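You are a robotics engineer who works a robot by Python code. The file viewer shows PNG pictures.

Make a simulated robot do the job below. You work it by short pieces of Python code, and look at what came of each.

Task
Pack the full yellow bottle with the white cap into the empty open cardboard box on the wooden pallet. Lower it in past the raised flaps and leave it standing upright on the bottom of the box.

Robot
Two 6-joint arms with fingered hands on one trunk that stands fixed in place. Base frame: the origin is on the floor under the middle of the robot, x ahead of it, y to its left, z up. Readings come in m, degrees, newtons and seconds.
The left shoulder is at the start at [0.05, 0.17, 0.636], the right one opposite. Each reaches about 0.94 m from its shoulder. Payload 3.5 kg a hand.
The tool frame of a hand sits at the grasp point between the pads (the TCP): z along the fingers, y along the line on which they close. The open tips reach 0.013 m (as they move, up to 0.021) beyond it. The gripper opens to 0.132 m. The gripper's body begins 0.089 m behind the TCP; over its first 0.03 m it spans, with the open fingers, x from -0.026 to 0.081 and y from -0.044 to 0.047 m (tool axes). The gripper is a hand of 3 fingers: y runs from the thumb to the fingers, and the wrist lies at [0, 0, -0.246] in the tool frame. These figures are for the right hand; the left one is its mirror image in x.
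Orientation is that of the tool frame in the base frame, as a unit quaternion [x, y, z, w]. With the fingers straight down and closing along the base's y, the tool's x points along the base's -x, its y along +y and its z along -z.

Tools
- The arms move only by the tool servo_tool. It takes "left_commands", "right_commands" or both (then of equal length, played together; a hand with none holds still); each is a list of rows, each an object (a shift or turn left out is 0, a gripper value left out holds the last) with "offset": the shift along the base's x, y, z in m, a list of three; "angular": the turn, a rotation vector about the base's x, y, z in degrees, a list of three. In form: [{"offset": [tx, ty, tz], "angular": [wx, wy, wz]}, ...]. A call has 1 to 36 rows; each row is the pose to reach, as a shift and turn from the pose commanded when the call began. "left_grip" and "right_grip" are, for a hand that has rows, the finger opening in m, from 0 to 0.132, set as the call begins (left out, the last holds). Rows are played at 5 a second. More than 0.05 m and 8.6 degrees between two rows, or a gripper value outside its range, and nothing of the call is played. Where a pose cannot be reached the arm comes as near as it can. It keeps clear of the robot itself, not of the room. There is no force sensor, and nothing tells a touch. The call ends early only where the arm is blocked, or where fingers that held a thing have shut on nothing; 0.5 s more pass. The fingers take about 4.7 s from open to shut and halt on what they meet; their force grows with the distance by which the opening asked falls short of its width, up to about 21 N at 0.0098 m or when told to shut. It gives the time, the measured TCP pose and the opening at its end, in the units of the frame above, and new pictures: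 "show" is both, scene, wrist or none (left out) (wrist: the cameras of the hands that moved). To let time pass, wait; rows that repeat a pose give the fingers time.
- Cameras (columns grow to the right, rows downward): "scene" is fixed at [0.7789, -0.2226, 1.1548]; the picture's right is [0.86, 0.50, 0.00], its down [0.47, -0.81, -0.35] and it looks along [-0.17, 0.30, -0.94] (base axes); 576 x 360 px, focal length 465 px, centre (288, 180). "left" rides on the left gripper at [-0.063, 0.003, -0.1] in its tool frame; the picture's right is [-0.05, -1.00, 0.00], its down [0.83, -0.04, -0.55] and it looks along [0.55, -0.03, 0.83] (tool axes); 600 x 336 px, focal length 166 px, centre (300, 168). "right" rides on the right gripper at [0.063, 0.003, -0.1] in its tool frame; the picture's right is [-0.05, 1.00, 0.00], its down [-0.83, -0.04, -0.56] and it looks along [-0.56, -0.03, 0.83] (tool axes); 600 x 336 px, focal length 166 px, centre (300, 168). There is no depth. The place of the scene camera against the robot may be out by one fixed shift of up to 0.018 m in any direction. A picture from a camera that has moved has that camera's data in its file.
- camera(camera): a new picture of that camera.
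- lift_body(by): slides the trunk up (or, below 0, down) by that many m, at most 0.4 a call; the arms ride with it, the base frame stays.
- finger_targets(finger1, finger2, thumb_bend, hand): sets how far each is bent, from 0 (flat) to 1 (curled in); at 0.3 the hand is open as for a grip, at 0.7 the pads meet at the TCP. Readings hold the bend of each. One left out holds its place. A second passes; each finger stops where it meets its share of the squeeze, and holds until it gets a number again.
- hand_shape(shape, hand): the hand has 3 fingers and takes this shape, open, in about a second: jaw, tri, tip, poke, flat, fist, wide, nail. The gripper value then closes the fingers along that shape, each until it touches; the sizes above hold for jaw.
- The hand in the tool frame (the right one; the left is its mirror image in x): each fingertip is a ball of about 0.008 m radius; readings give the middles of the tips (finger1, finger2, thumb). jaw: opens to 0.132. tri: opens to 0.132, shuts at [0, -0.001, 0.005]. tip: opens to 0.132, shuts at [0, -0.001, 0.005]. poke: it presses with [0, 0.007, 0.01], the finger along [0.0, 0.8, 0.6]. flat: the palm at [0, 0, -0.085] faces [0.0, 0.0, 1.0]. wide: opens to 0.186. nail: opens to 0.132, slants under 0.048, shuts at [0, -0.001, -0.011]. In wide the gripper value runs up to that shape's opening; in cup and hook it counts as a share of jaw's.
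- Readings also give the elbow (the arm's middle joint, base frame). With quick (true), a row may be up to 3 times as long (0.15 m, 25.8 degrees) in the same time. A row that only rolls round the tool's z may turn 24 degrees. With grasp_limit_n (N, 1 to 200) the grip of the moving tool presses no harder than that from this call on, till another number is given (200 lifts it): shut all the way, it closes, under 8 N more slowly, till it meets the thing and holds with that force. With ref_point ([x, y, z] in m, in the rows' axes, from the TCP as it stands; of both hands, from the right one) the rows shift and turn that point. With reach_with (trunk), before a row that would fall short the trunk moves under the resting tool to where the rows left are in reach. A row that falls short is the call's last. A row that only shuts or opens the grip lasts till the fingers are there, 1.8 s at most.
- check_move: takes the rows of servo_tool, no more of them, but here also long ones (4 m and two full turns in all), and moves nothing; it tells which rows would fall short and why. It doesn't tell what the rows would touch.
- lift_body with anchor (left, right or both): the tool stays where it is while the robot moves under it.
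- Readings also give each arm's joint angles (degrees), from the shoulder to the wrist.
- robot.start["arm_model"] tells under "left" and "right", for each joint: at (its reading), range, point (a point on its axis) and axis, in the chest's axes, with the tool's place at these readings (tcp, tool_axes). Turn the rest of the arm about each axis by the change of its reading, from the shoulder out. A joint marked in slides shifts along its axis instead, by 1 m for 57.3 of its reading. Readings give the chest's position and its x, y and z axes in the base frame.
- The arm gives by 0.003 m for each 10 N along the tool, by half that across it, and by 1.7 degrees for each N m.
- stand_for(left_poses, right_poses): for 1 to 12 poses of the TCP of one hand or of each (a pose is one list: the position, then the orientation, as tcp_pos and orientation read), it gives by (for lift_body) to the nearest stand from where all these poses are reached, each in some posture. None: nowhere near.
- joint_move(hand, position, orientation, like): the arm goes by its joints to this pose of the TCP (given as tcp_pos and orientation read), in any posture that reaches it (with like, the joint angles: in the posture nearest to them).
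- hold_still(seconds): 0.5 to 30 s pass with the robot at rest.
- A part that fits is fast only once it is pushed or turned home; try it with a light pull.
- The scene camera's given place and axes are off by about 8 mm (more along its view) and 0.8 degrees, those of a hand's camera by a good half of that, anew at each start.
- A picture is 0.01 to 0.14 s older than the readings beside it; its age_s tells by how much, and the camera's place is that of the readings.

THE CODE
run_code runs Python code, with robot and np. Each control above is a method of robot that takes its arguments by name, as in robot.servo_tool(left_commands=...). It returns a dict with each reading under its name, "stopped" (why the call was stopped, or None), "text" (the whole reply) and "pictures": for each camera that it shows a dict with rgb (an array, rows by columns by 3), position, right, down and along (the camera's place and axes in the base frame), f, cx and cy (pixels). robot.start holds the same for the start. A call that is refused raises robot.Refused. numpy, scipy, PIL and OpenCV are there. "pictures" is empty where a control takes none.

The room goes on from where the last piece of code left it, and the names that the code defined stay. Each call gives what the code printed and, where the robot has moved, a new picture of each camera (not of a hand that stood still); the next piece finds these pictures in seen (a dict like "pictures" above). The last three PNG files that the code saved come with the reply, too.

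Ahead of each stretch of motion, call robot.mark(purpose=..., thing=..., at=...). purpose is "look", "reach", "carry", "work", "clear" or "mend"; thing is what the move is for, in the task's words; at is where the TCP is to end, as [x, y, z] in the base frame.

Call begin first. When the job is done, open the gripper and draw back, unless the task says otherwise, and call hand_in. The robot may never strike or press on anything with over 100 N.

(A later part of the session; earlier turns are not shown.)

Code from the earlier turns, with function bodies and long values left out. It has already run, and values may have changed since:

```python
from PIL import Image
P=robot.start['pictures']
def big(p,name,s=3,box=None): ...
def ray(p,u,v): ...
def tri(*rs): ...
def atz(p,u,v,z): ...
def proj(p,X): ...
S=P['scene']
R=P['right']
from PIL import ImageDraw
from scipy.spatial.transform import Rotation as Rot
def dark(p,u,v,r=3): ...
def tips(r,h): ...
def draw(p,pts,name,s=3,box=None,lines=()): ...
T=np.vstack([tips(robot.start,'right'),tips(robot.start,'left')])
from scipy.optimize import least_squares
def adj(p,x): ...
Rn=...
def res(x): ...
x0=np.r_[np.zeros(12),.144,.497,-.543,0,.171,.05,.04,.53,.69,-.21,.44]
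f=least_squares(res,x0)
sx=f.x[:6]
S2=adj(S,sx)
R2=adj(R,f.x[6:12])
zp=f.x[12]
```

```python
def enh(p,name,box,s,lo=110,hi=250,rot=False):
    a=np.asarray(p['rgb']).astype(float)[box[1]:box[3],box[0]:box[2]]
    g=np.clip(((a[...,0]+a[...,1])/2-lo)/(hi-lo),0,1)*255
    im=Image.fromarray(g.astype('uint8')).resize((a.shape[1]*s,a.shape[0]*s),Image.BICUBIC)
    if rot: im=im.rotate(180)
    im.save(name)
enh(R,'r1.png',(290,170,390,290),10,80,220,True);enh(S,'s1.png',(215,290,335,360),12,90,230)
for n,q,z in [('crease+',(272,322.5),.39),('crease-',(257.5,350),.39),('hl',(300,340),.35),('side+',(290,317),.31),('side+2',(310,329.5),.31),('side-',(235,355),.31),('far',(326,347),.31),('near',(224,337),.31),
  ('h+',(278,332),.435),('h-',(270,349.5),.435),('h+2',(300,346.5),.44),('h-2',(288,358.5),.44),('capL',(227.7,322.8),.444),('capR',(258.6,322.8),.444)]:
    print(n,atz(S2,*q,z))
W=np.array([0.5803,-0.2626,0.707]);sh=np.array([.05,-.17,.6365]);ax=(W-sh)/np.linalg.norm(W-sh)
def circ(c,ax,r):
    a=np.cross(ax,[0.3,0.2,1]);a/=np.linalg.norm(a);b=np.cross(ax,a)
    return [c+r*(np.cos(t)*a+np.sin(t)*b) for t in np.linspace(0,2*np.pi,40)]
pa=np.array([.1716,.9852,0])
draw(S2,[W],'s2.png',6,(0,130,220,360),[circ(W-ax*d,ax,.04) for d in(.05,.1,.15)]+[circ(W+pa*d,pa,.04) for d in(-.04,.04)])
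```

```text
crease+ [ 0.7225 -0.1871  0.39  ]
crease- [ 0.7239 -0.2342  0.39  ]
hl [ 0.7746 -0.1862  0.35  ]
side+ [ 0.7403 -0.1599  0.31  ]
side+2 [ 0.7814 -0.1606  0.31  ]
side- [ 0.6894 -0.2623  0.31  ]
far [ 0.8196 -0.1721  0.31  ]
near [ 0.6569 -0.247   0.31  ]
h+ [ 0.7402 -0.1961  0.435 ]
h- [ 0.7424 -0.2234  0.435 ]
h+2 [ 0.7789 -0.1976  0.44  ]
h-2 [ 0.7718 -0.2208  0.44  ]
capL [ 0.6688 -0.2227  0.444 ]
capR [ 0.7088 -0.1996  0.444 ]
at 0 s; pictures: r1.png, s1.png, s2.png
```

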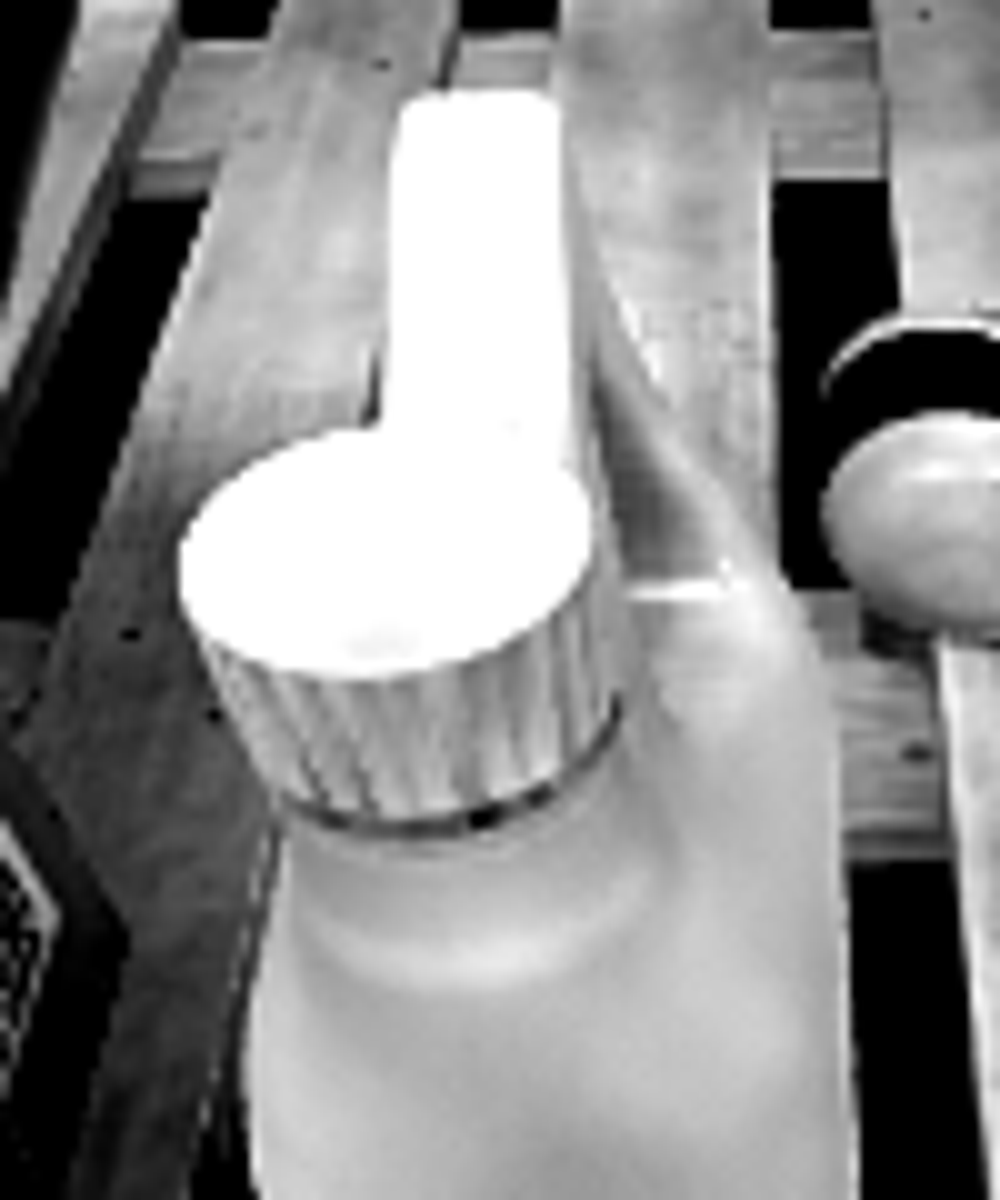

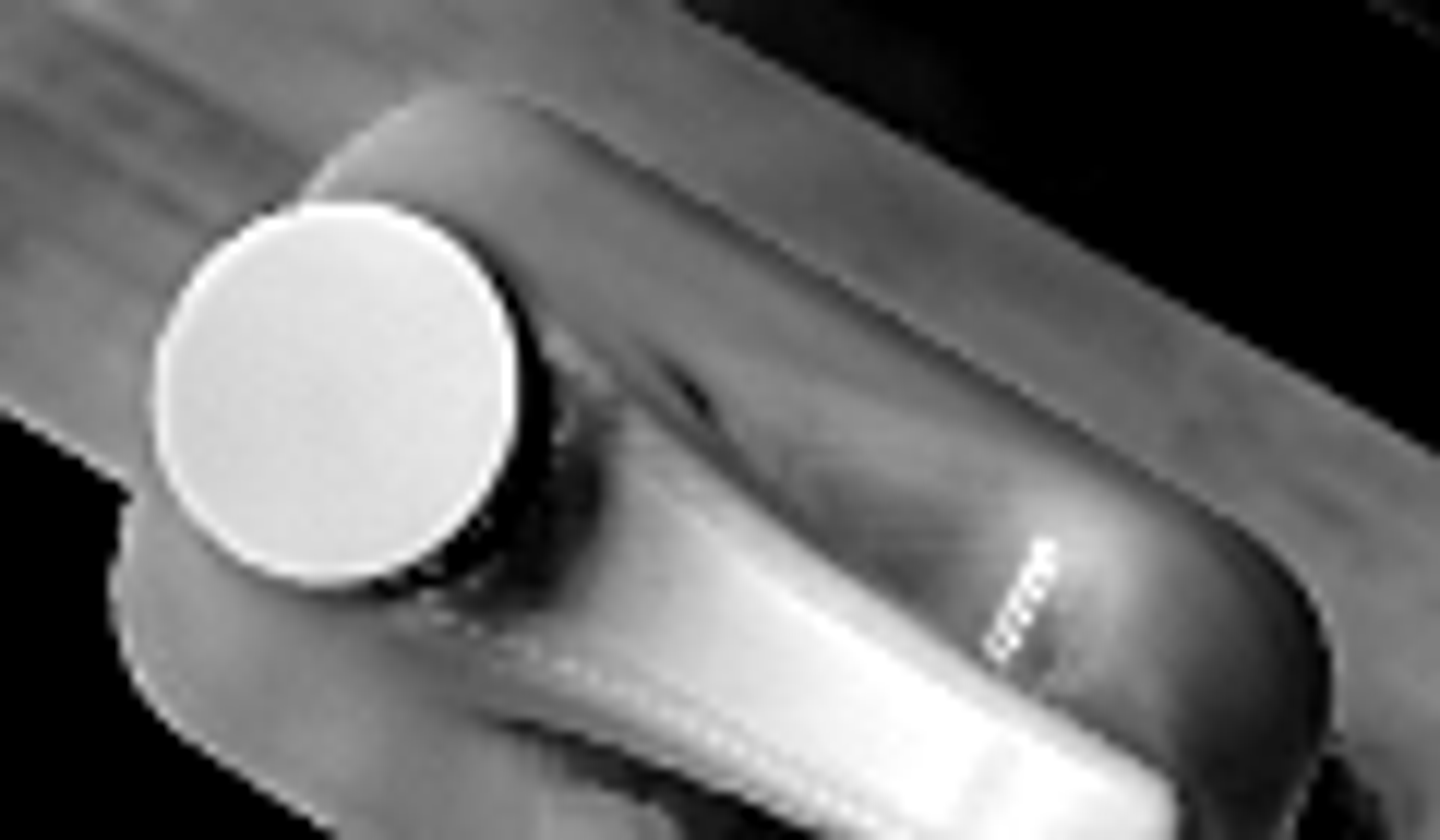

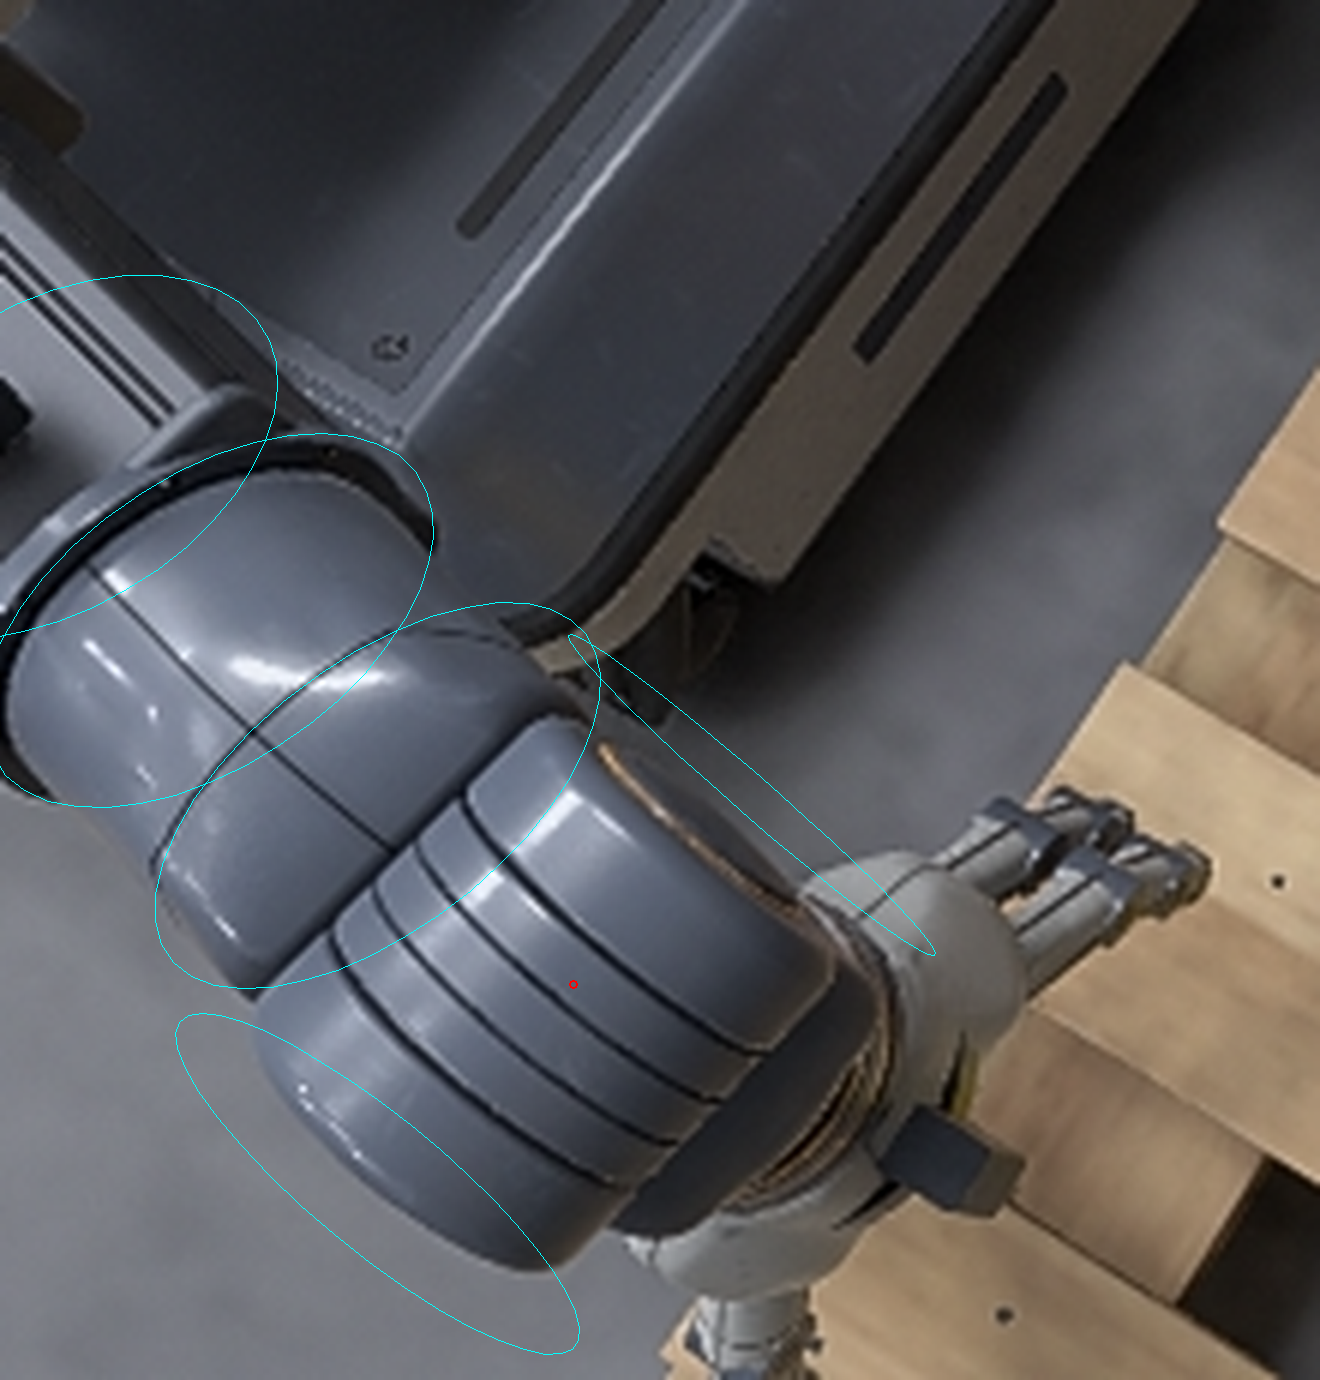

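```python
from scipy.interpolate import CubicSpline
D0=Rot.from_quat([0,1,0,0])
def ori(yaw,tilt): return Rot.from_euler('z',yaw,degrees=True)*Rot.from_euler('y',-tilt,degrees=True)*D0
cur=[np.array(robot.start['right_tcp_pos']),Rot.from_quat(robot.start['right_orientation'])]
def rows_of(poses):
    return [dict(offset=(np.array(p)-cur[0]).tolist(),angular=(r*cur[1].inv()).as_rotvec(degrees=True).tolist()) for p,r in poses]
def ease(n):
    t=np.arange(1,n+1)/n;return t*t*(3-2*t)
def bez(pts,s):
    pts=[np.array(p,float) for p in pts]
    while len(pts)>1: pts=[a+(b-a)*s for a,b in zip(pts,pts[1:])]
    return pts[0]
def path(pts,r,n):
    rv=(r*cur[1].inv()).as_rotvec()
    return [(bez([cur[0]]+list(pts),s),Rot.from_rotvec(rv*s)*cur[1]) for s in ease(n)]
def show(r):
    for k in('stopped','time','right_tcp_pos','right_orientation','right_opening','right_bend','right_fingertips','right_joint angles','left_tcp_pos','chest position'): print(k,r.get(k))
def play(poses,**k):
    global last
    last=robot.servo_tool(right_commands=rows_of(poses),**k);cur[0],cur[1]=np.array(poses[-1][0]),poses[-1][1];show(last);return last
def camat(p,r):
    M=(r*Rot.from_quat(robot.start['right_orientation']).inv()).as_matrix();q=dict(R2)
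    q['position']=np.array(p)+M@(R2['position']-np.array(robot.start['right_tcp_pos']))
    for k in('right','down','along'):q[k]=M@R2[k]
    return q
print(ori(0,18).apply([0,0,1]))
c=camat([.70,-.315,.48],ori(26,15))
print([proj(c,X).round() for X in[(.689,-.211,.444),(.8,-.21,.44),(.76,-.21,.39),(.76,-.26,.33)]])
pl=path([[.63,-.305,.48],[.70,-.315,.48]],ori(26,15),8)
print(robot.check_move(right_commands=rows_of(pl))['text'])
for pose in[([.755,-.21,.40],ori(1,18)),([.73,.10,.405],ori(15,18)),([.73,.10,.92],ori(15,18))]:
    w=np.array(pose[0])+pose[1].apply([0,0,-.246]);h=np.linalg.norm(w[:2]-[.05,-.17]);print(w.round(3),h.round(3),np.sqrt(.695**2-h*h).round(3))
```

```text
[ 0.30901699  0.         -0.95105652]
[array([399., 157.]), array([339., 205.]), array([348., 163.]), array([315., 129.])]
every row is in reach
right fingertips at the last pose, as now bent (base frame): [[0.658, -0.252, 0.474], [0.679, -0.242, 0.48], [0.733, -0.381, 0.478]]
[ 0.679 -0.211  0.634] 0.63 0.293
[0.657 0.08  0.639] 0.656 0.229
[0.657 0.08  1.154] 0.656 0.229
at 0 s; pictures: scene
```

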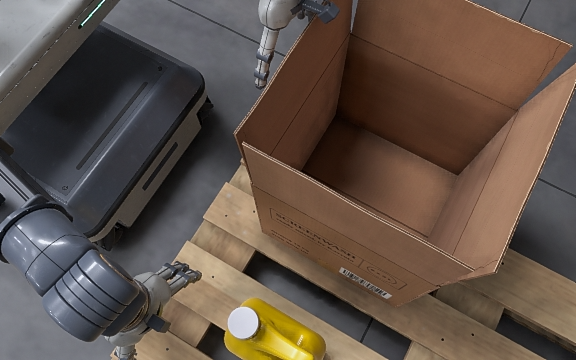

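```python
robot.mark(purpose="reach",thing="yellow bottle with the white cap",at=[.71,-.31,.48])
r=play(path([[.63,-.305,.48],[.71,-.31,.48]],ori(24,15),8),show='both')
A=r['pictures']['right'];rA=r
big(A,'r.png',3);big(A,'r1.png',8,(280,80,440,240))
```

```text
stopped None
time 2.9
right_tcp_pos [0.7093, -0.3085, 0.4806]
right_orientation [-0.204, 0.97, 0.028, 0.128]
right_opening 0.1322
right_bend [0.3, 0.3, 0.3]
right_fingertips [[0.0115, 0.0737, 0.0048], [-0.012, 0.0736, 0.0058], [0.0005, -0.0752, 0.0045]]
right_joint angles [15.4, 97.7, 0.0, 11.9, 9.6, -86.1, -128.8]
left_tcp_pos [0.5259, 0.1924, 0.5222]
chest position [0.0004, -0.0002, 0.6357]
at 3 s; pictures: scene, right, r.png, r1.png
```

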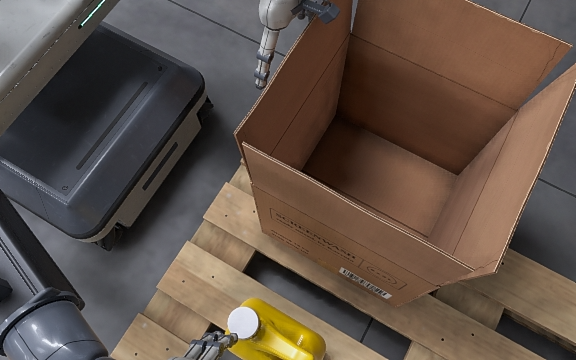

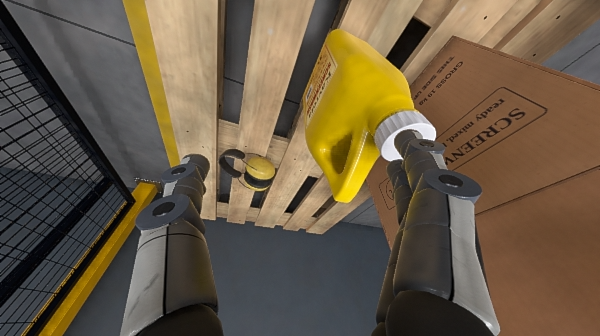

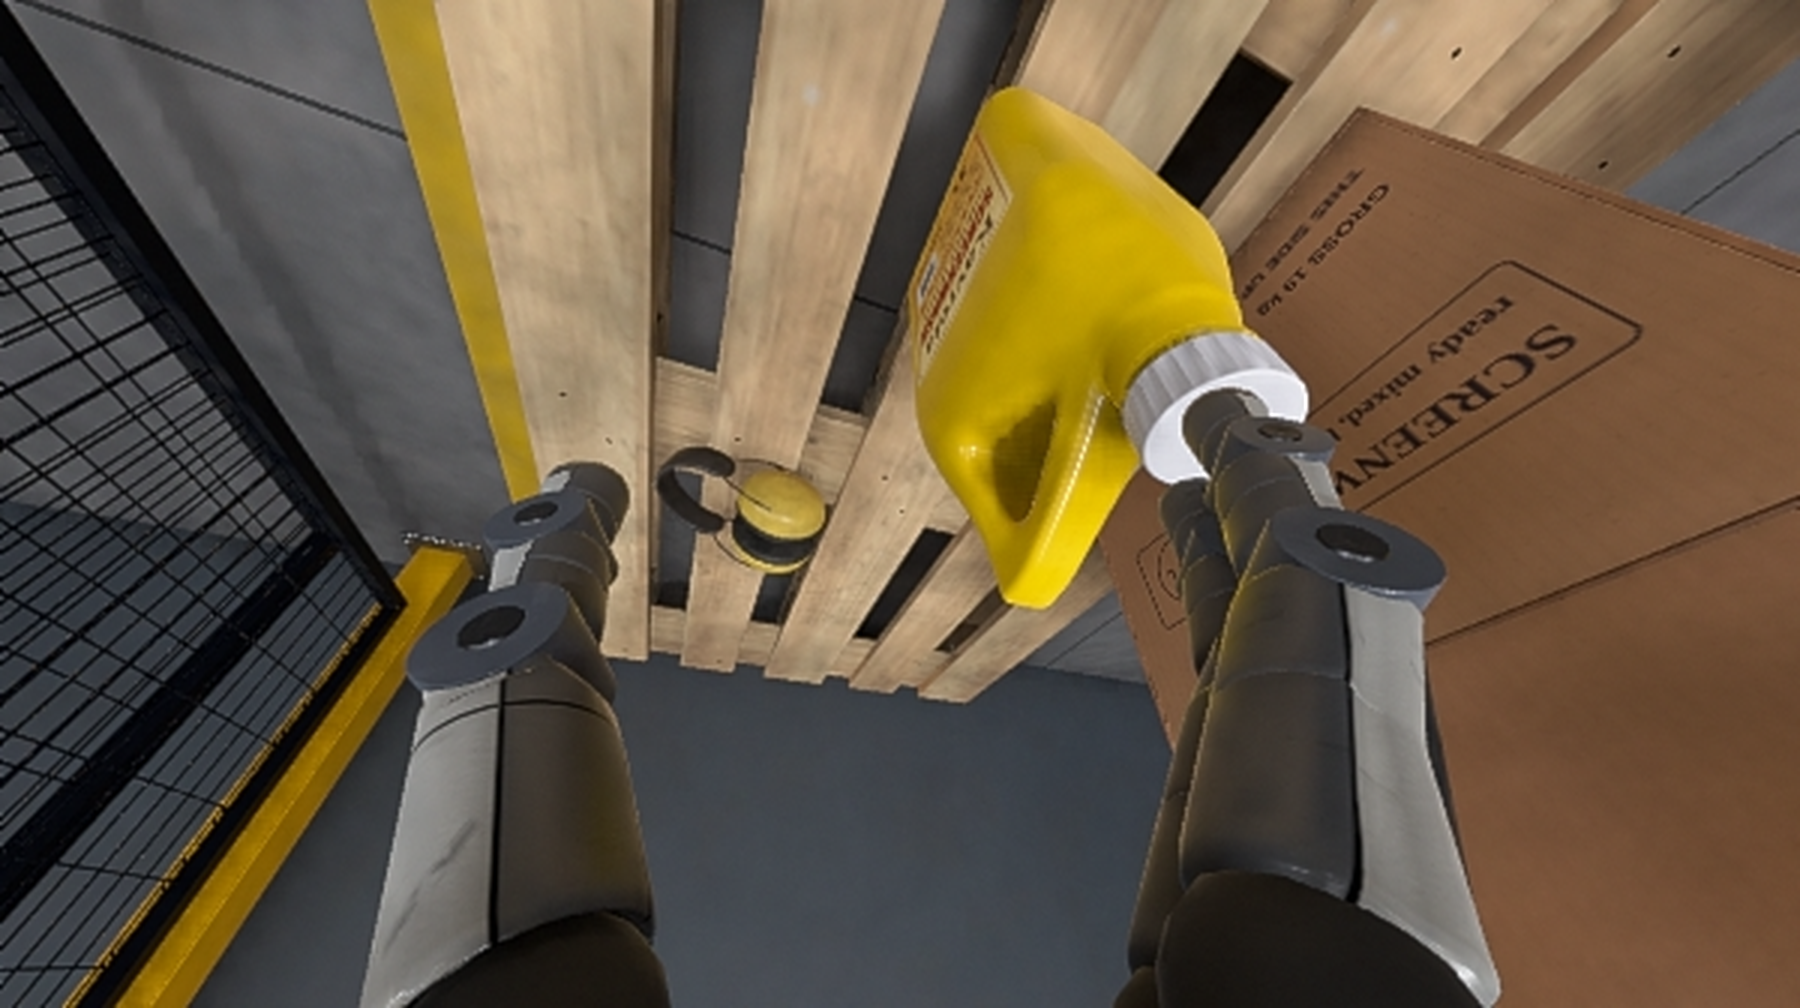

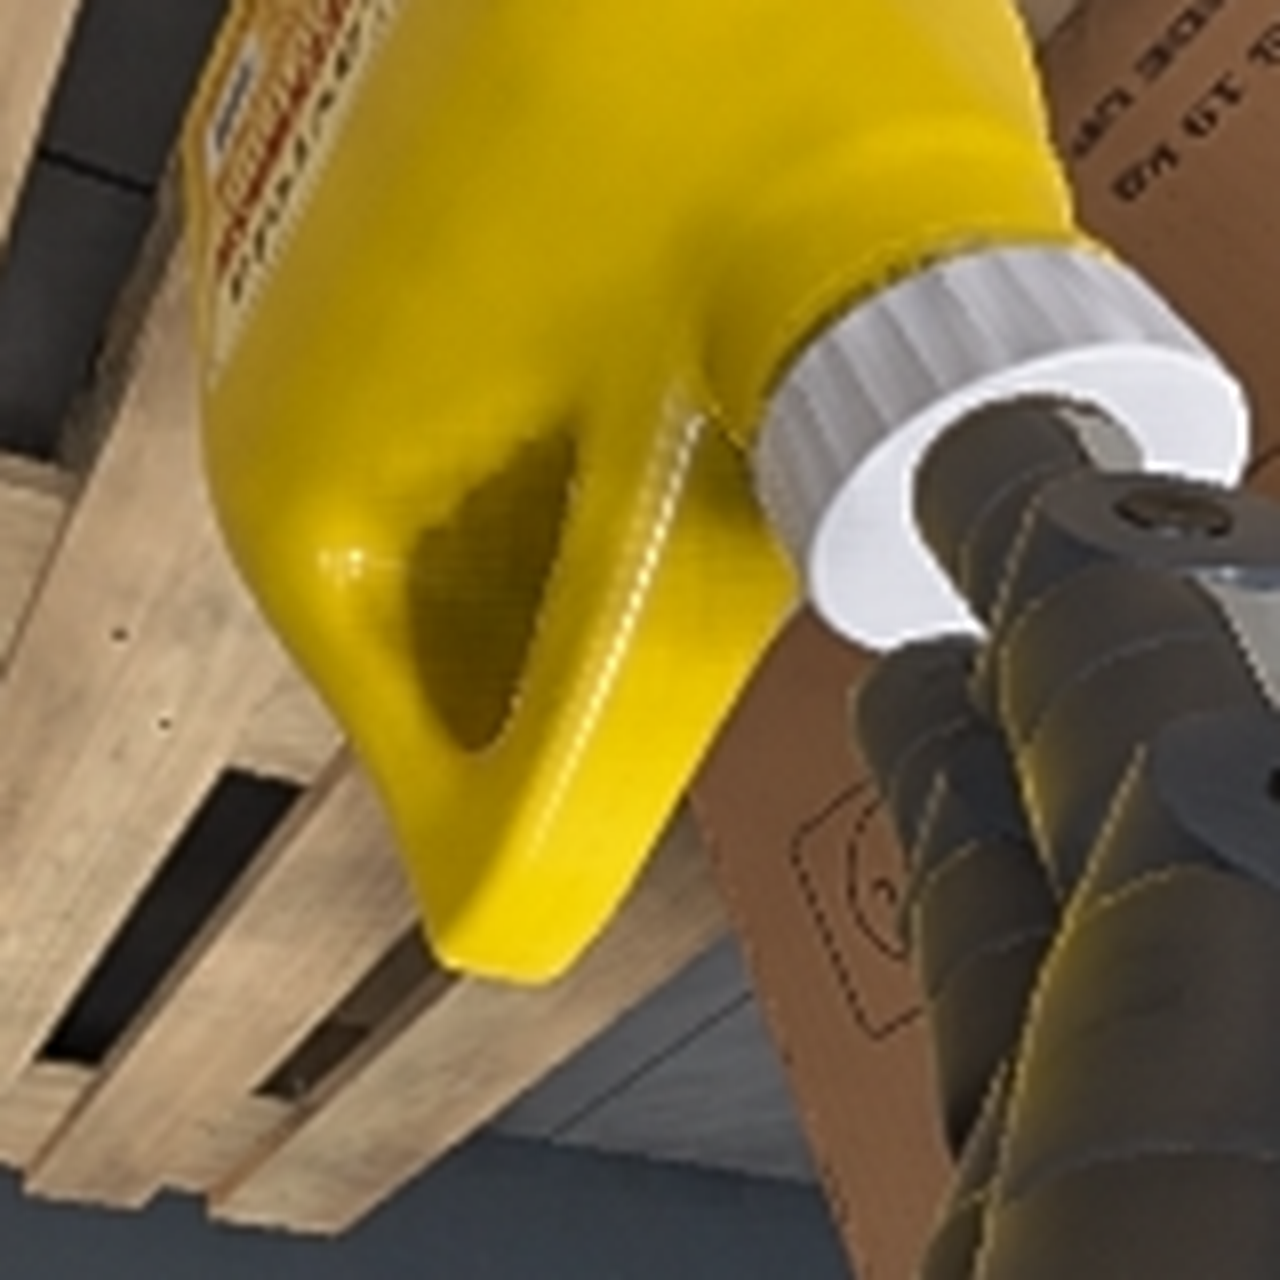

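```python
import cv2
hx=f.x[6:12]
def fix(p):
    M0=np.array([R[k] for k in('right','down','along')]).T;M1=np.array([p[k] for k in('right','down','along')]).T;M=M1@M0.T
    return adj(p,np.r_[M@hx[:3],M@hx[3:]])
A2=fix(A)
for q in[(1456,52),(1674,52),(563,394),(609,440),(737,439),(885,477),(903,510)]:
    d=dark(A,q[0]/3,q[1]/3);print(d.round(2),atz(A2,*d,zp))
print(atz(R2,427.43,65.78,zp),atz(R2,505.69,31.47,zp),atz(R2,233.14,222.5,zp),atz(R2,246.5,230.5,zp))
print('corner',atz(A2,1360/3,108/3,zp))
print('cap',tri(ray(S2,243.1,322.8),ray(R2,351.4,235),ray(A2,280+1025/8,80+505/8)))
print('hend',tri(ray(S2,312,358.5),ray(R2,342,280),ray(A2,280+505/8,80+977/8)))
def rect(p,y,name,x0=.64,x1=.85,z0=.30,z1=.47,k=6000):
    xs=np.arange(x0,x1,1/k);zs=np.arange(z1,z0,-1/k);X,Z=np.meshgrid(xs,zs)
    Q=np.stack([X,0*X+y,Z],-1)-p['position'];d=Q@p['along']
    u=p['cx']+p['f']*(Q@p['right'])/d-.5;v=p['cy']+p['f']*(Q@p['down'])/d-.5
    im=Image.fromarray(cv2.remap(np.asarray(p['rgb']).astype('uint8'),u.astype('f'),v.astype('f'),cv2.INTER_CUBIC));dr=ImageDraw.Draw(im)
    for x in np.arange(x0,x1,.02): dr.line([((x-x0)*k,0),((x-x0)*k,im.height)],fill='blue');dr.text(((x-x0)*k+3,3),'%.2f'%x,fill='white')
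    for z in np.arange(z0,z1,.02): dr.line([(0,(z1-z)*k),(im.width,(z1-z)*k)],fill='blue');dr.text((3,(z1-z)*k-12),'%.2f'%z,fill='white')
    im.save(name)
rect(A2,-.222,'a.png')
draw(A2,[],'b.png',4,(280,0,480,240),[circ(np.array([.6887,-.2109,.4443]),np.array([0,0,1.]),.023)])
```

```text
[485.43  17.75] [0.5426 0.0149 0.1383]
[558.13  17.4 ] [0.492  0.1476 0.1383]
[187.7 131.5] [ 1.0282 -0.5463  0.1383]
[203.02 146.96] [ 1.079  -0.5063  0.1383]
[245.89 146.5 ] [ 1.0289 -0.3743  0.1383]
[294.98 159.39] [ 1.0307 -0.2013  0.1383]
[300.54 170.5 ] [ 1.0809 -0.1606  0.1383]
[0.5459 0.0148 0.1383] [0.4957 0.1479 0.1383] [ 1.0321 -0.548   0.1383] [ 1.0834 -0.5077  0.1383]
corner [ 0.5838 -0.0156  0.1383]
cap (array([ 0.6876, -0.2109,  0.4438]), [0.0011, 0.0009, 0.0016])
hend (array([ 0.8029, -0.2074,  0.441 ]), [0.0042, 0.004, 0.0009])
at 3 s; pictures: a.png, b.png
```

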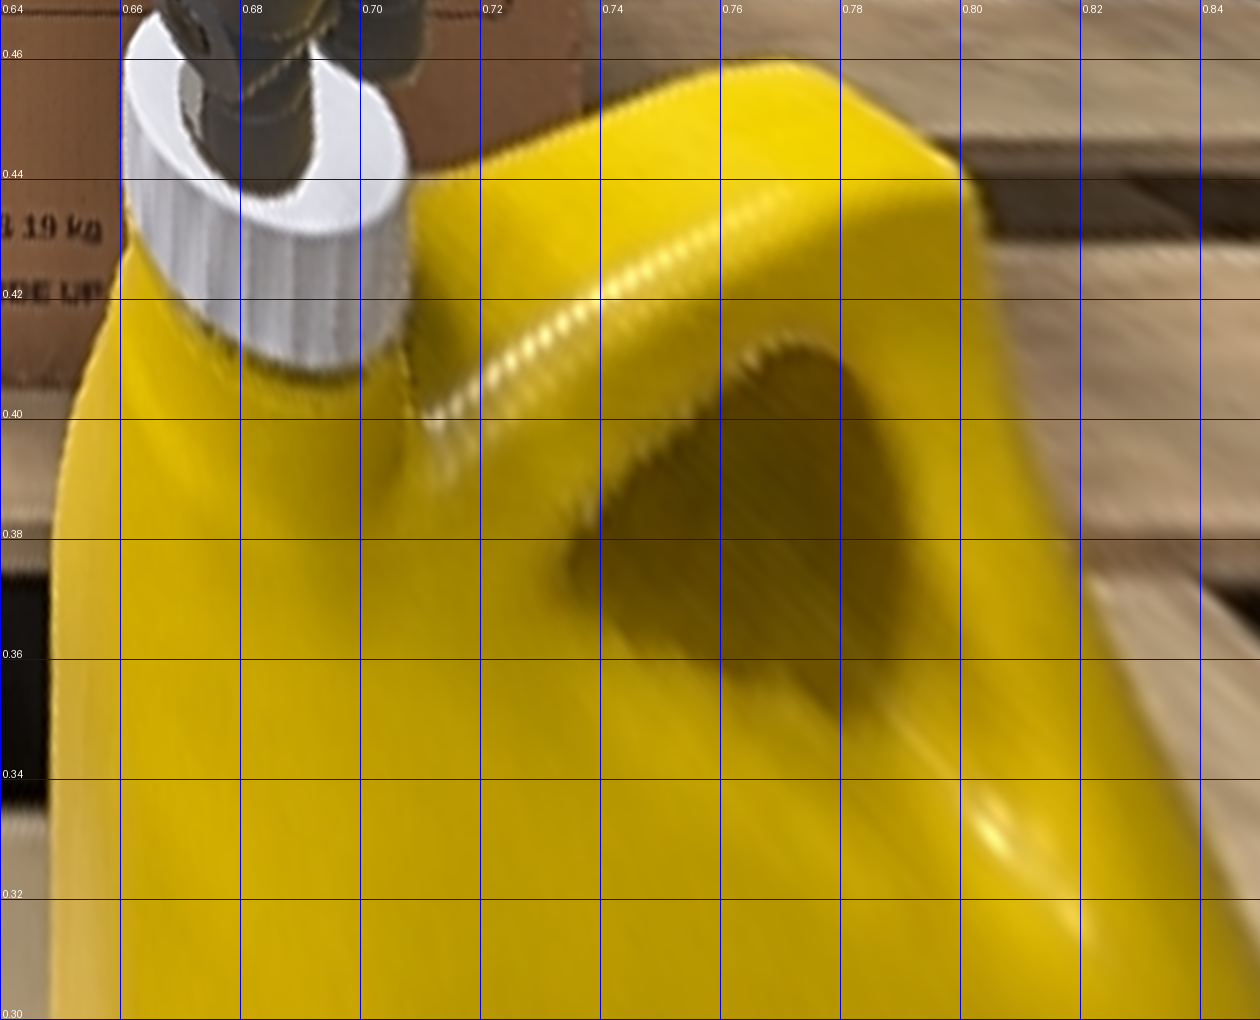

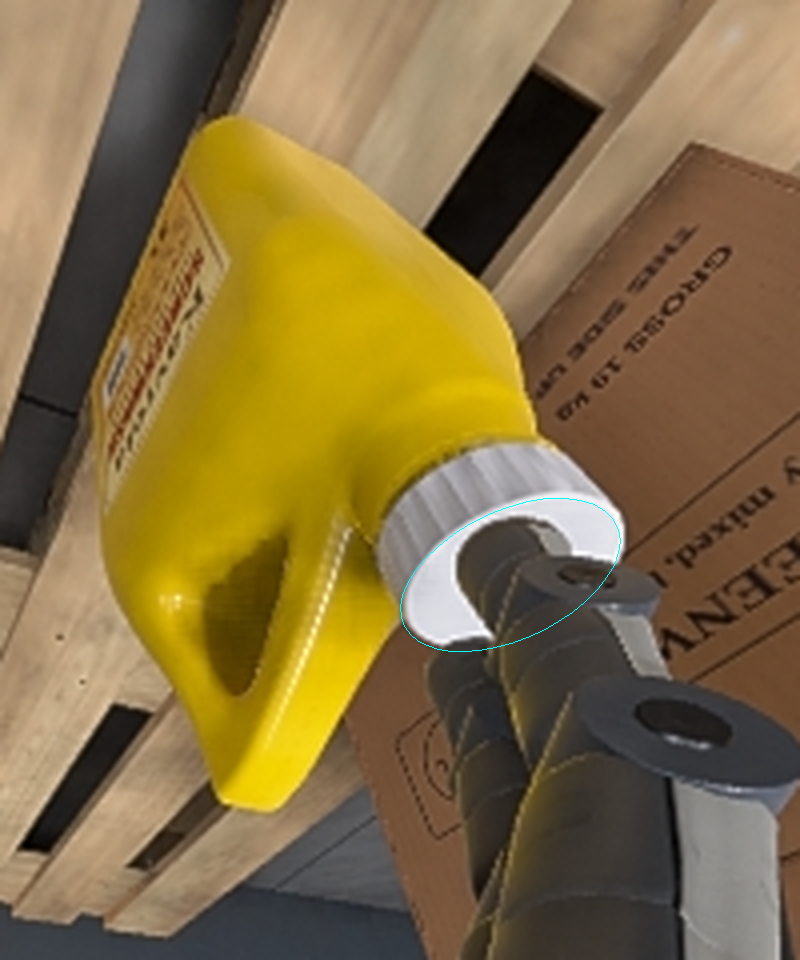

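```python
def intool(p,rd,u,v,x):
    o,d=ray(p,u,v);M=Rot.from_quat(rd['right_orientation']).as_matrix();o=M.T@(o-rd['right_tcp_pos']);d=M.T@d
    return (o+d*(x-o[0])/d[0]).round(4)
for n,q,x in[('tPIP',(490,628),.012),('tDIP',(536,513),.0105),('ttip',(598,492),0),('fPIP',(1352,541),.026),('fDIP',(1280,432),.023),('ftip',(1213,422),.012),('tPIPedge',(572,600),.011),('tPIPedge',(408,665),.011)]:
    print(n,intool(R2,robot.start,q[0]/3,q[1]/3,x))
print('flap fold',[atz(A2,u/3,v/3,.45) for u,v in[(1430,643),(1795,500)]])
def aty(p,u,v,y):
    o,d=ray(p,u,v);return (o+d*(y-o[1])/d[1]).round(4)
print([aty(A2,u/3,v/3,-.0165) for u,v in[(1430,643),(1795,500)]])
print('label',[aty(A2,280+u/4,v/4,-.262) for u,v in[(230,262),(108,512),(183,175)]])
print('hl',tri(ray(S2,298.5,343.5),ray(R2,325,230.8)), aty(R2,325,230.8,-.222))
```

```text
tPIP [ 0.012  -0.0571 -0.0518]
tDIP [ 0.0105 -0.0713 -0.0196]
ttip [ 0.     -0.076   0.0055]
fPIP [ 0.026   0.0513 -0.0576]
fDIP [ 0.023  0.065 -0.025]
ftip [0.012  0.0715 0.003 ]
tPIPedge [ 0.011  -0.0491 -0.0456]
tPIPedge [ 0.011  -0.0652 -0.057 ]
flap fold [array([ 0.7529, -0.0069,  0.45  ]), array([ 0.6385, -0.0046,  0.45  ])]
[array([ 0.7493, -0.0165,  0.4532]), array([ 0.6382, -0.0165,  0.4539])]
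label [array([ 0.681 , -0.262 ,  0.3042]), array([ 0.7903, -0.262 ,  0.3026]), array([ 0.6824, -0.262 ,  0.1745])]
hl (array([ 0.7768, -0.211 ,  0.3731]), [0.0182, 0.0182]) [ 0.8398 -0.222   0.3283]
at 3 s; pictures: none, as the robot has not moved
```

```python
def rectz(p,z,name,x0=.64,x1=.85,y0=-.28,y1=-.14,k=6000,st=.02):
    xs=np.arange(x0,x1,1/k);ys=np.arange(y1,y0,-1/k);X,Y=np.meshgrid(xs,ys)
    Q=np.stack([X,Y,0*X+z],-1)-p['position'];d=Q@p['along']
    u=p['cx']+p['f']*(Q@p['right'])/d-.5;v=p['cy']+p['f']*(Q@p['down'])/d-.5
    im=Image.fromarray(cv2.remap(np.asarray(p['rgb']).astype('uint8'),u.astype('f'),v.astype('f'),cv2.INTER_CUBIC));dr=ImageDraw.Draw(im)
    for x in np.arange(x0,x1,st): dr.line([((x-x0)*k,0),((x-x0)*k,im.height)],fill='blue');dr.text(((x-x0)*k+3,3),'%.2f'%x,fill='white')
    for y in np.arange(y0,y1,st): dr.line([(0,(y1-y)*k),(im.width,(y1-y)*k)],fill='blue');dr.text((3,(y1-y)*k-12),'%.2f'%y,fill='white')
    im.save(name)
rectz(S2,.415,'a.png')
for z in(.61,.62,.63): print(z,[atz(S2,*q,z)[:2] for q in[(234.5,133.3),(252.3,109.3),(315,15.3),(242.7,142.7),(474.7,270.3)]])
def clear(p,r,zs,ztop=.622,xf=.575):
    w=np.array(p)+r.apply([0,0,-.246]);s=np.array([.05,-.17,zs]);L=np.linalg.norm(w-s);a=(s-w)/L
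    E=np.array([[xf,y,ztop] for y in np.linspace(-.018,.33,200)]+[[x,-.022,ztop] for x in np.linspace(.587,.92,200)])
    t=np.clip((E-w)@a,0,.11);d1=np.linalg.norm(E-w-t[:,None]*a,axis=1).min()-.04
    b=r.apply([0,0,1]);t=np.clip((E-w)@b,0,.15);d2=np.linalg.norm(E-w-t[:,None]*b,axis=1).min()-.045
    return round(L,3),round(d1,3),round(d2,3)
for t,yaw in[(15,0),(15,10),(18,10),(18,20),(22,20)]:
  for wy in(.045,.06):
    o=ori(yaw,t);wx=.05+np.sqrt(.65**2-(wy+.17)**2);p=np.array([wx,wy,0])+o.apply([0,0,.246]);dz=-p[2];p[2]=.412
    print(t,yaw,p.round(3),round(p[2]+dz+.25,3),clear(p,o,p[2]+dz+.25))
```

```text
0.61 [array([ 0.5691, -0.012 ]), array([0.5707, 0.031 ]), array([0.5684, 0.2128]), array([ 0.586 , -0.0183]), array([ 0.9163, -0.0228])]
0.62 [array([ 0.5728, -0.0157]), array([0.5743, 0.0266]), array([0.572 , 0.2051]), array([ 0.5893, -0.0219]), array([ 0.9138, -0.0263])]
0.63 [array([ 0.5764, -0.0194]), array([0.5779, 0.0221]), array([0.5757, 0.1975]), array([ 0.5927, -0.0254]), array([ 0.9112, -0.0298])]
15 0 [0.727 0.045 0.412] 0.9 (np.float64(0.696), np.float64(0.019), np.float64(0.022))
15 0 [0.722 0.06  0.412] 0.9 (np.float64(0.696), np.float64(0.017), np.float64(0.037))
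15 10 [0.726 0.056 0.412] 0.9 (np.float64(0.696), np.float64(0.019), np.float64(0.023))
15 10 [0.721 0.071 0.412] 0.9 (np.float64(0.696), np.float64(0.017), np.float64(0.038))
18 10 [0.738 0.058 0.412] 0.896 (np.float64(0.696), np.float64(0.016), np.float64(0.023))
18 10 [0.733 0.073 0.412] 0.896 (np.float64(0.696), np.float64(0.014), np.float64(0.038))
18 20 [0.735 0.071 0.412] 0.896 (np.float64(0.696), np.float64(0.016), np.float64(0.024))
18 20 [0.729 0.086 0.412] 0.896 (np.float64(0.696), np.float64(0.014), np.float64(0.039))
22 20 [0.75  0.077 0.412] 0.89 (np.float64(0.696), np.float64(0.01), np.float64(0.024))
22 20 [0.745 0.092 0.412] 0.89 (np.float64(0.696), np.float64(0.008), np.float64(0.039))
at 3 s; pictures: a.png
```

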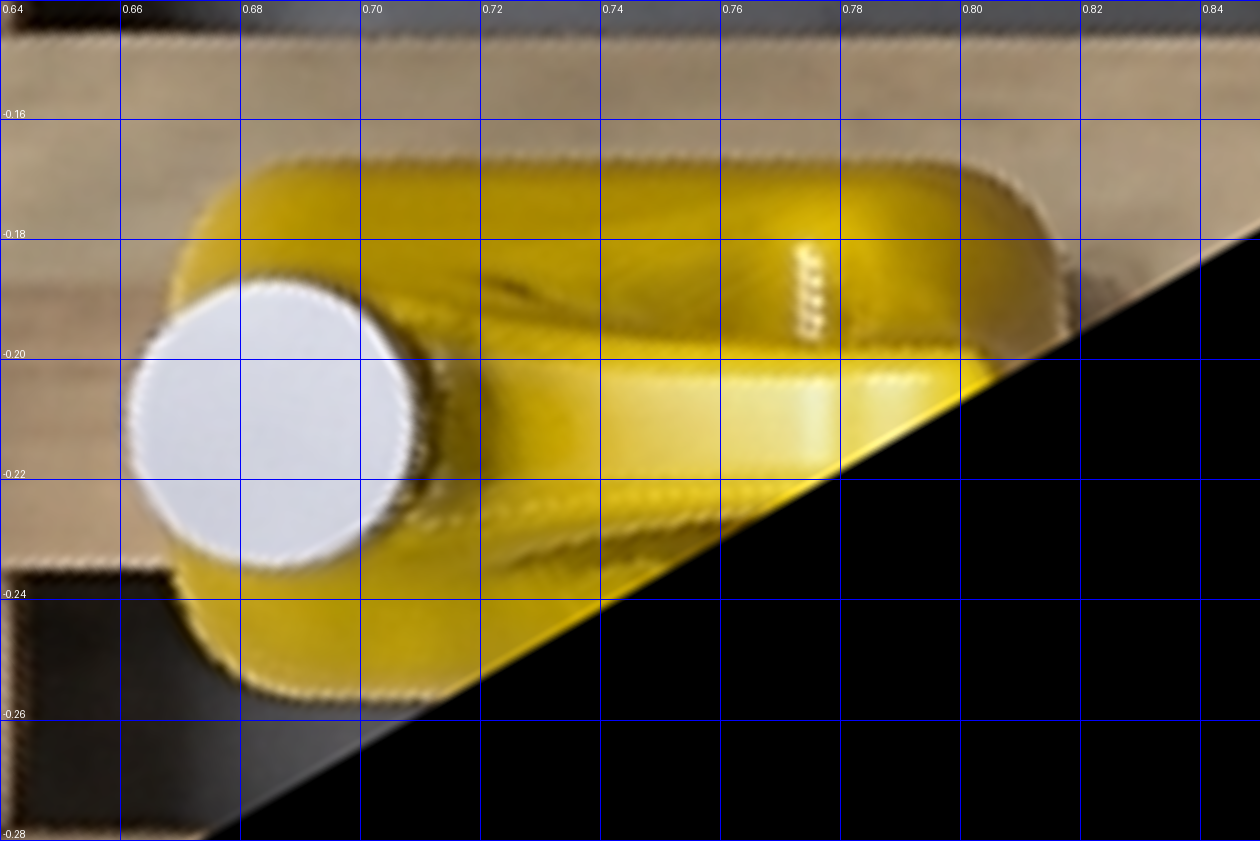

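```python
G=np.array([.759,-.2118,.409])
pl=path([[.745,-.235,.487],[.759,-.2118,.50],[.759,-.2118,.47],G],ori(0,16),13)
def dbox(X,lo,hi): return np.linalg.norm(np.maximum(0,np.maximum(np.array(lo)-X,X-np.array(hi))))
for p,o in pl:
    m=min(min(dbox(X,[.664,-.235,.3],[.713,-.187,.445]),dbox(X,[.7,-.228,.3],[.81,-.196,.443])) for w in(.042,.055,.074) for X in p+o.apply([[.012,w,.012],[-.012,w,.012],[0,-w,.012]]))
    print(p.round(3),round(m-.009,3))
print(robot.check_move(right_commands=rows_of(pl))['text'])
```

```text
[ 0.712 -0.305  0.48 ] 0.013
[ 0.718 -0.292  0.482] 0.013
[ 0.727 -0.275  0.484] 0.015
[ 0.736 -0.257  0.486] 0.017
[ 0.744 -0.241  0.487] 0.019
[ 0.75  -0.228  0.485] 0.019
[ 0.754 -0.22   0.479] 0.017
[ 0.757 -0.215  0.468] 0.015
[ 0.758 -0.213  0.454] 0.015
[ 0.759 -0.212  0.438] 0.016
[ 0.759 -0.212  0.424] 0.017
[ 0.759 -0.212  0.413] 0.017
[ 0.759 -0.212  0.409] 0.017
every row is in reach
right fingertips at the last pose, as now bent (base frame): [[0.748, -0.137, 0.403], [0.772, -0.137, 0.409], [0.76, -0.286, 0.407]]
at 3 s; pictures: scene
```

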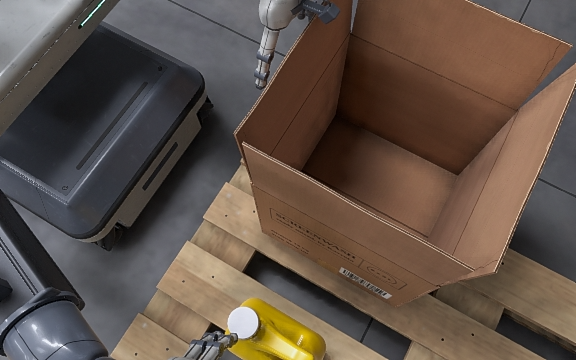

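```python
robot.mark(purpose="reach",thing="yellow bottle with the white cap",at=G.tolist())
r=robot.hand_shape(shape='nail',hand='right');print(r['right_fingertips'])
r=play(pl,right_grip=.066,show='both')
B=r['pictures']['right'];rB=r;SB=r['pictures']['scene']
big(B,'r.png',3);big(SB,'s1.png',6,(100,240,350,360))
```

```text
[[0.0115, 0.0737, 0.0048], [-0.012, 0.0736, 0.0058], [0.0005, -0.0752, 0.0045]]
stopped None
time 6.7
right_tcp_pos [0.7586, -0.2125, 0.41]
right_orientation [0.001, 0.99, 0.001, 0.138]
right_opening 0.0666
right_bend [0.51, 0.51, 0.45]
right_fingertips [[0.0122, 0.0408, 0.0021], [-0.0123, 0.0415, 0.0017], [-0.0003, -0.0423, 0.0004]]
right_joint angles [3.7, 91.1, 0.0, 12.7, 1.1, -75.1, -93.7]
left_tcp_pos [0.5258, 0.1913, 0.522]
chest position [0.0005, -0.0001, 0.6357]
at 7 s; pictures: scene, right, r.png, s1.png
```

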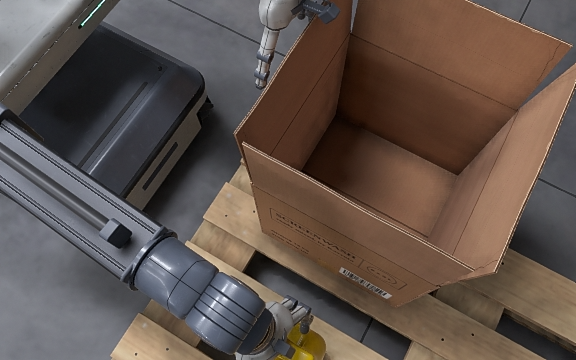

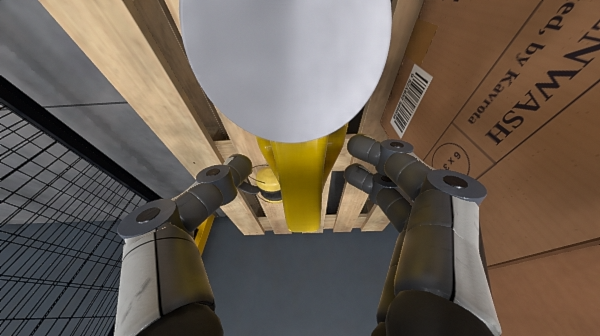

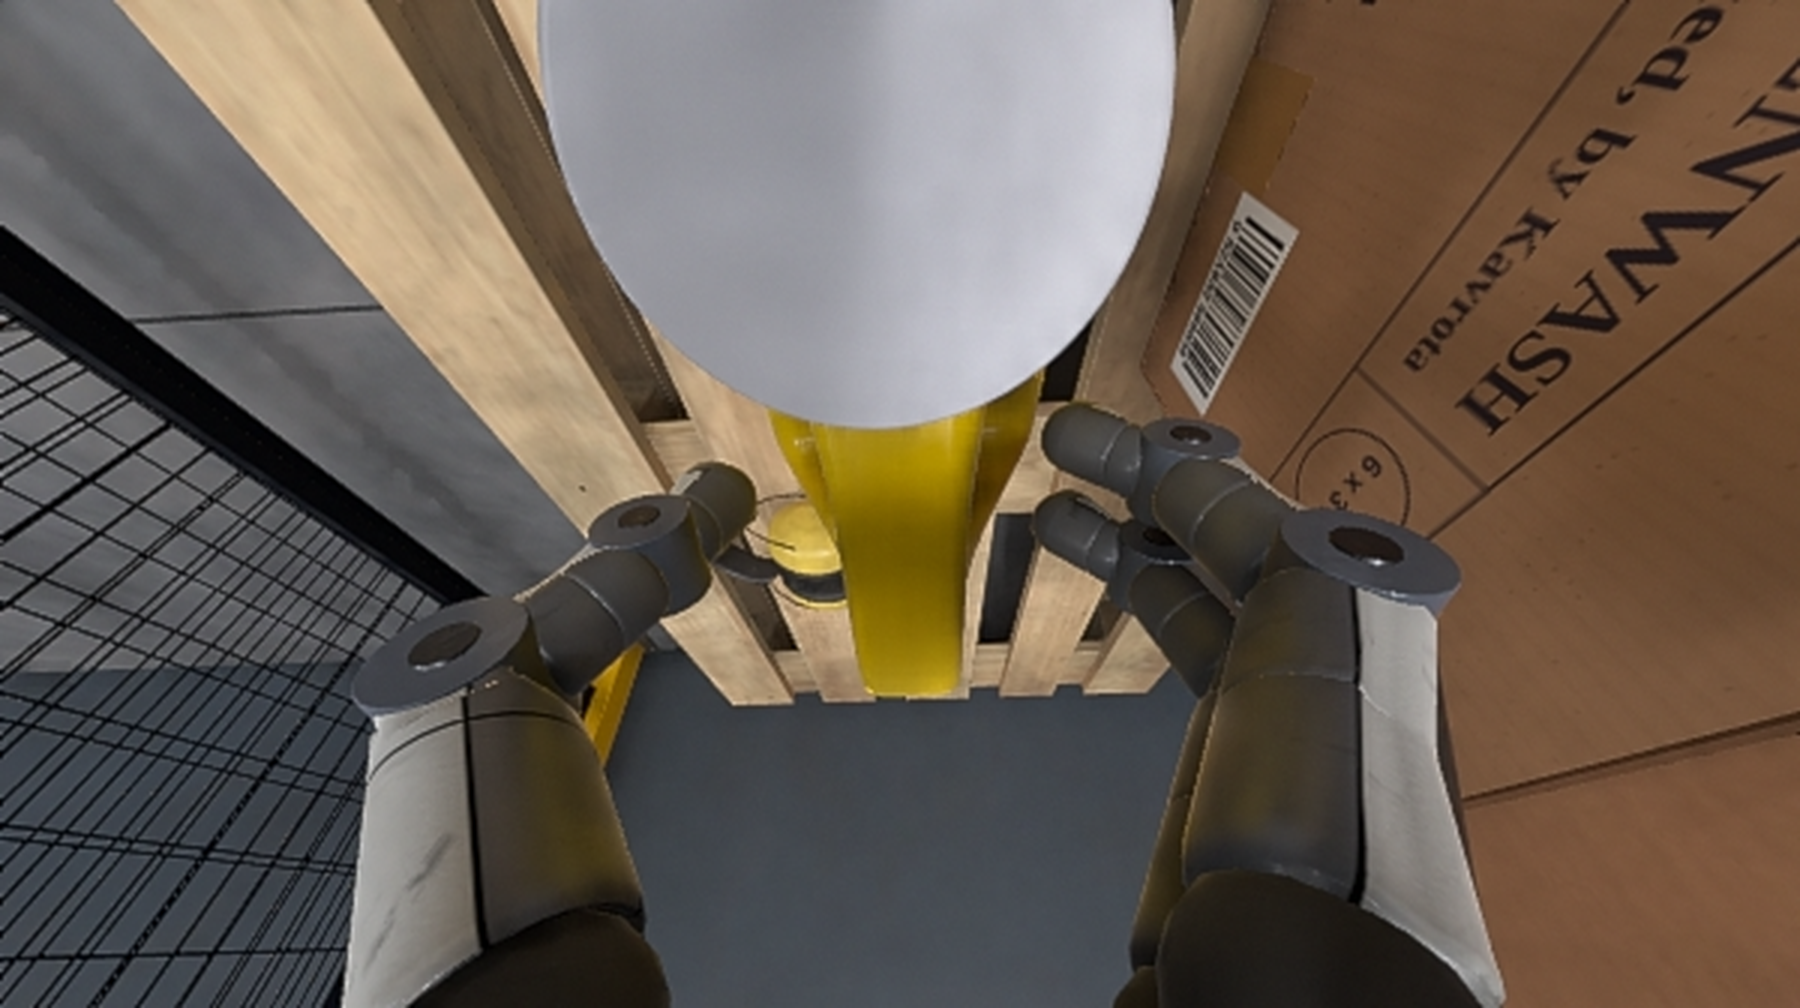

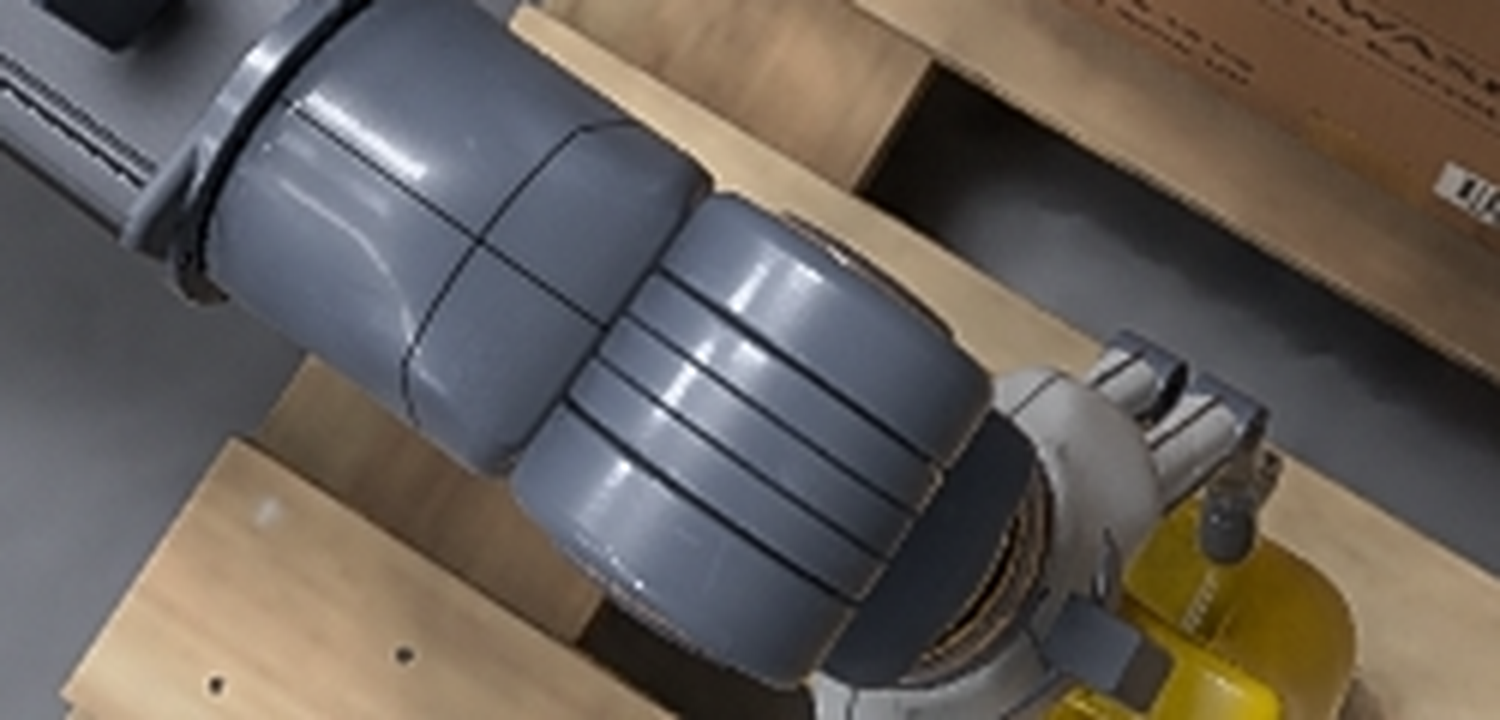

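```python
G=np.array([.762,-.2108,.398])
robot.mark(purpose="reach",thing="yellow bottle with the white cap",at=G.tolist())
pl=path([G],ori(0,16),4);pl+=[pl[-1]]*5
r=play(pl,right_grip=.012,show='both')
C=r['pictures']['right'];rC=r;SC=r['pictures']['scene']
print(tips(r,'right').round(4))
big(C,'r.png',3);big(SC,'s1.png',6,(100,240,350,360))
```

```text
stopped None
time 9.0
right_tcp_pos [0.7608, -0.2107, 0.3994]
right_orientation [0.0, 0.99, 0.002, 0.138]
right_opening 0.0083
right_bend [0.75, 0.75, 0.52]
right_fingertips [[0.0123, 0.008, -0.0106], [-0.0115, 0.007, -0.0125], [0.0006, -0.0195, -0.0129]]
right_joint angles [3.6, 90.2, 0.0, 12.9, 1.2, -74.2, -93.7]
left_tcp_pos [0.5265, 0.1908, 0.5217]
chest position [0.0005, -0.0001, 0.6357]
[[ 0.7461 -0.2027  0.4063]
 [ 0.7684 -0.2038  0.4146]
 [ 0.7567 -0.2303  0.4116]]
at 9 s; pictures: scene, right, r.png, s1.png
```

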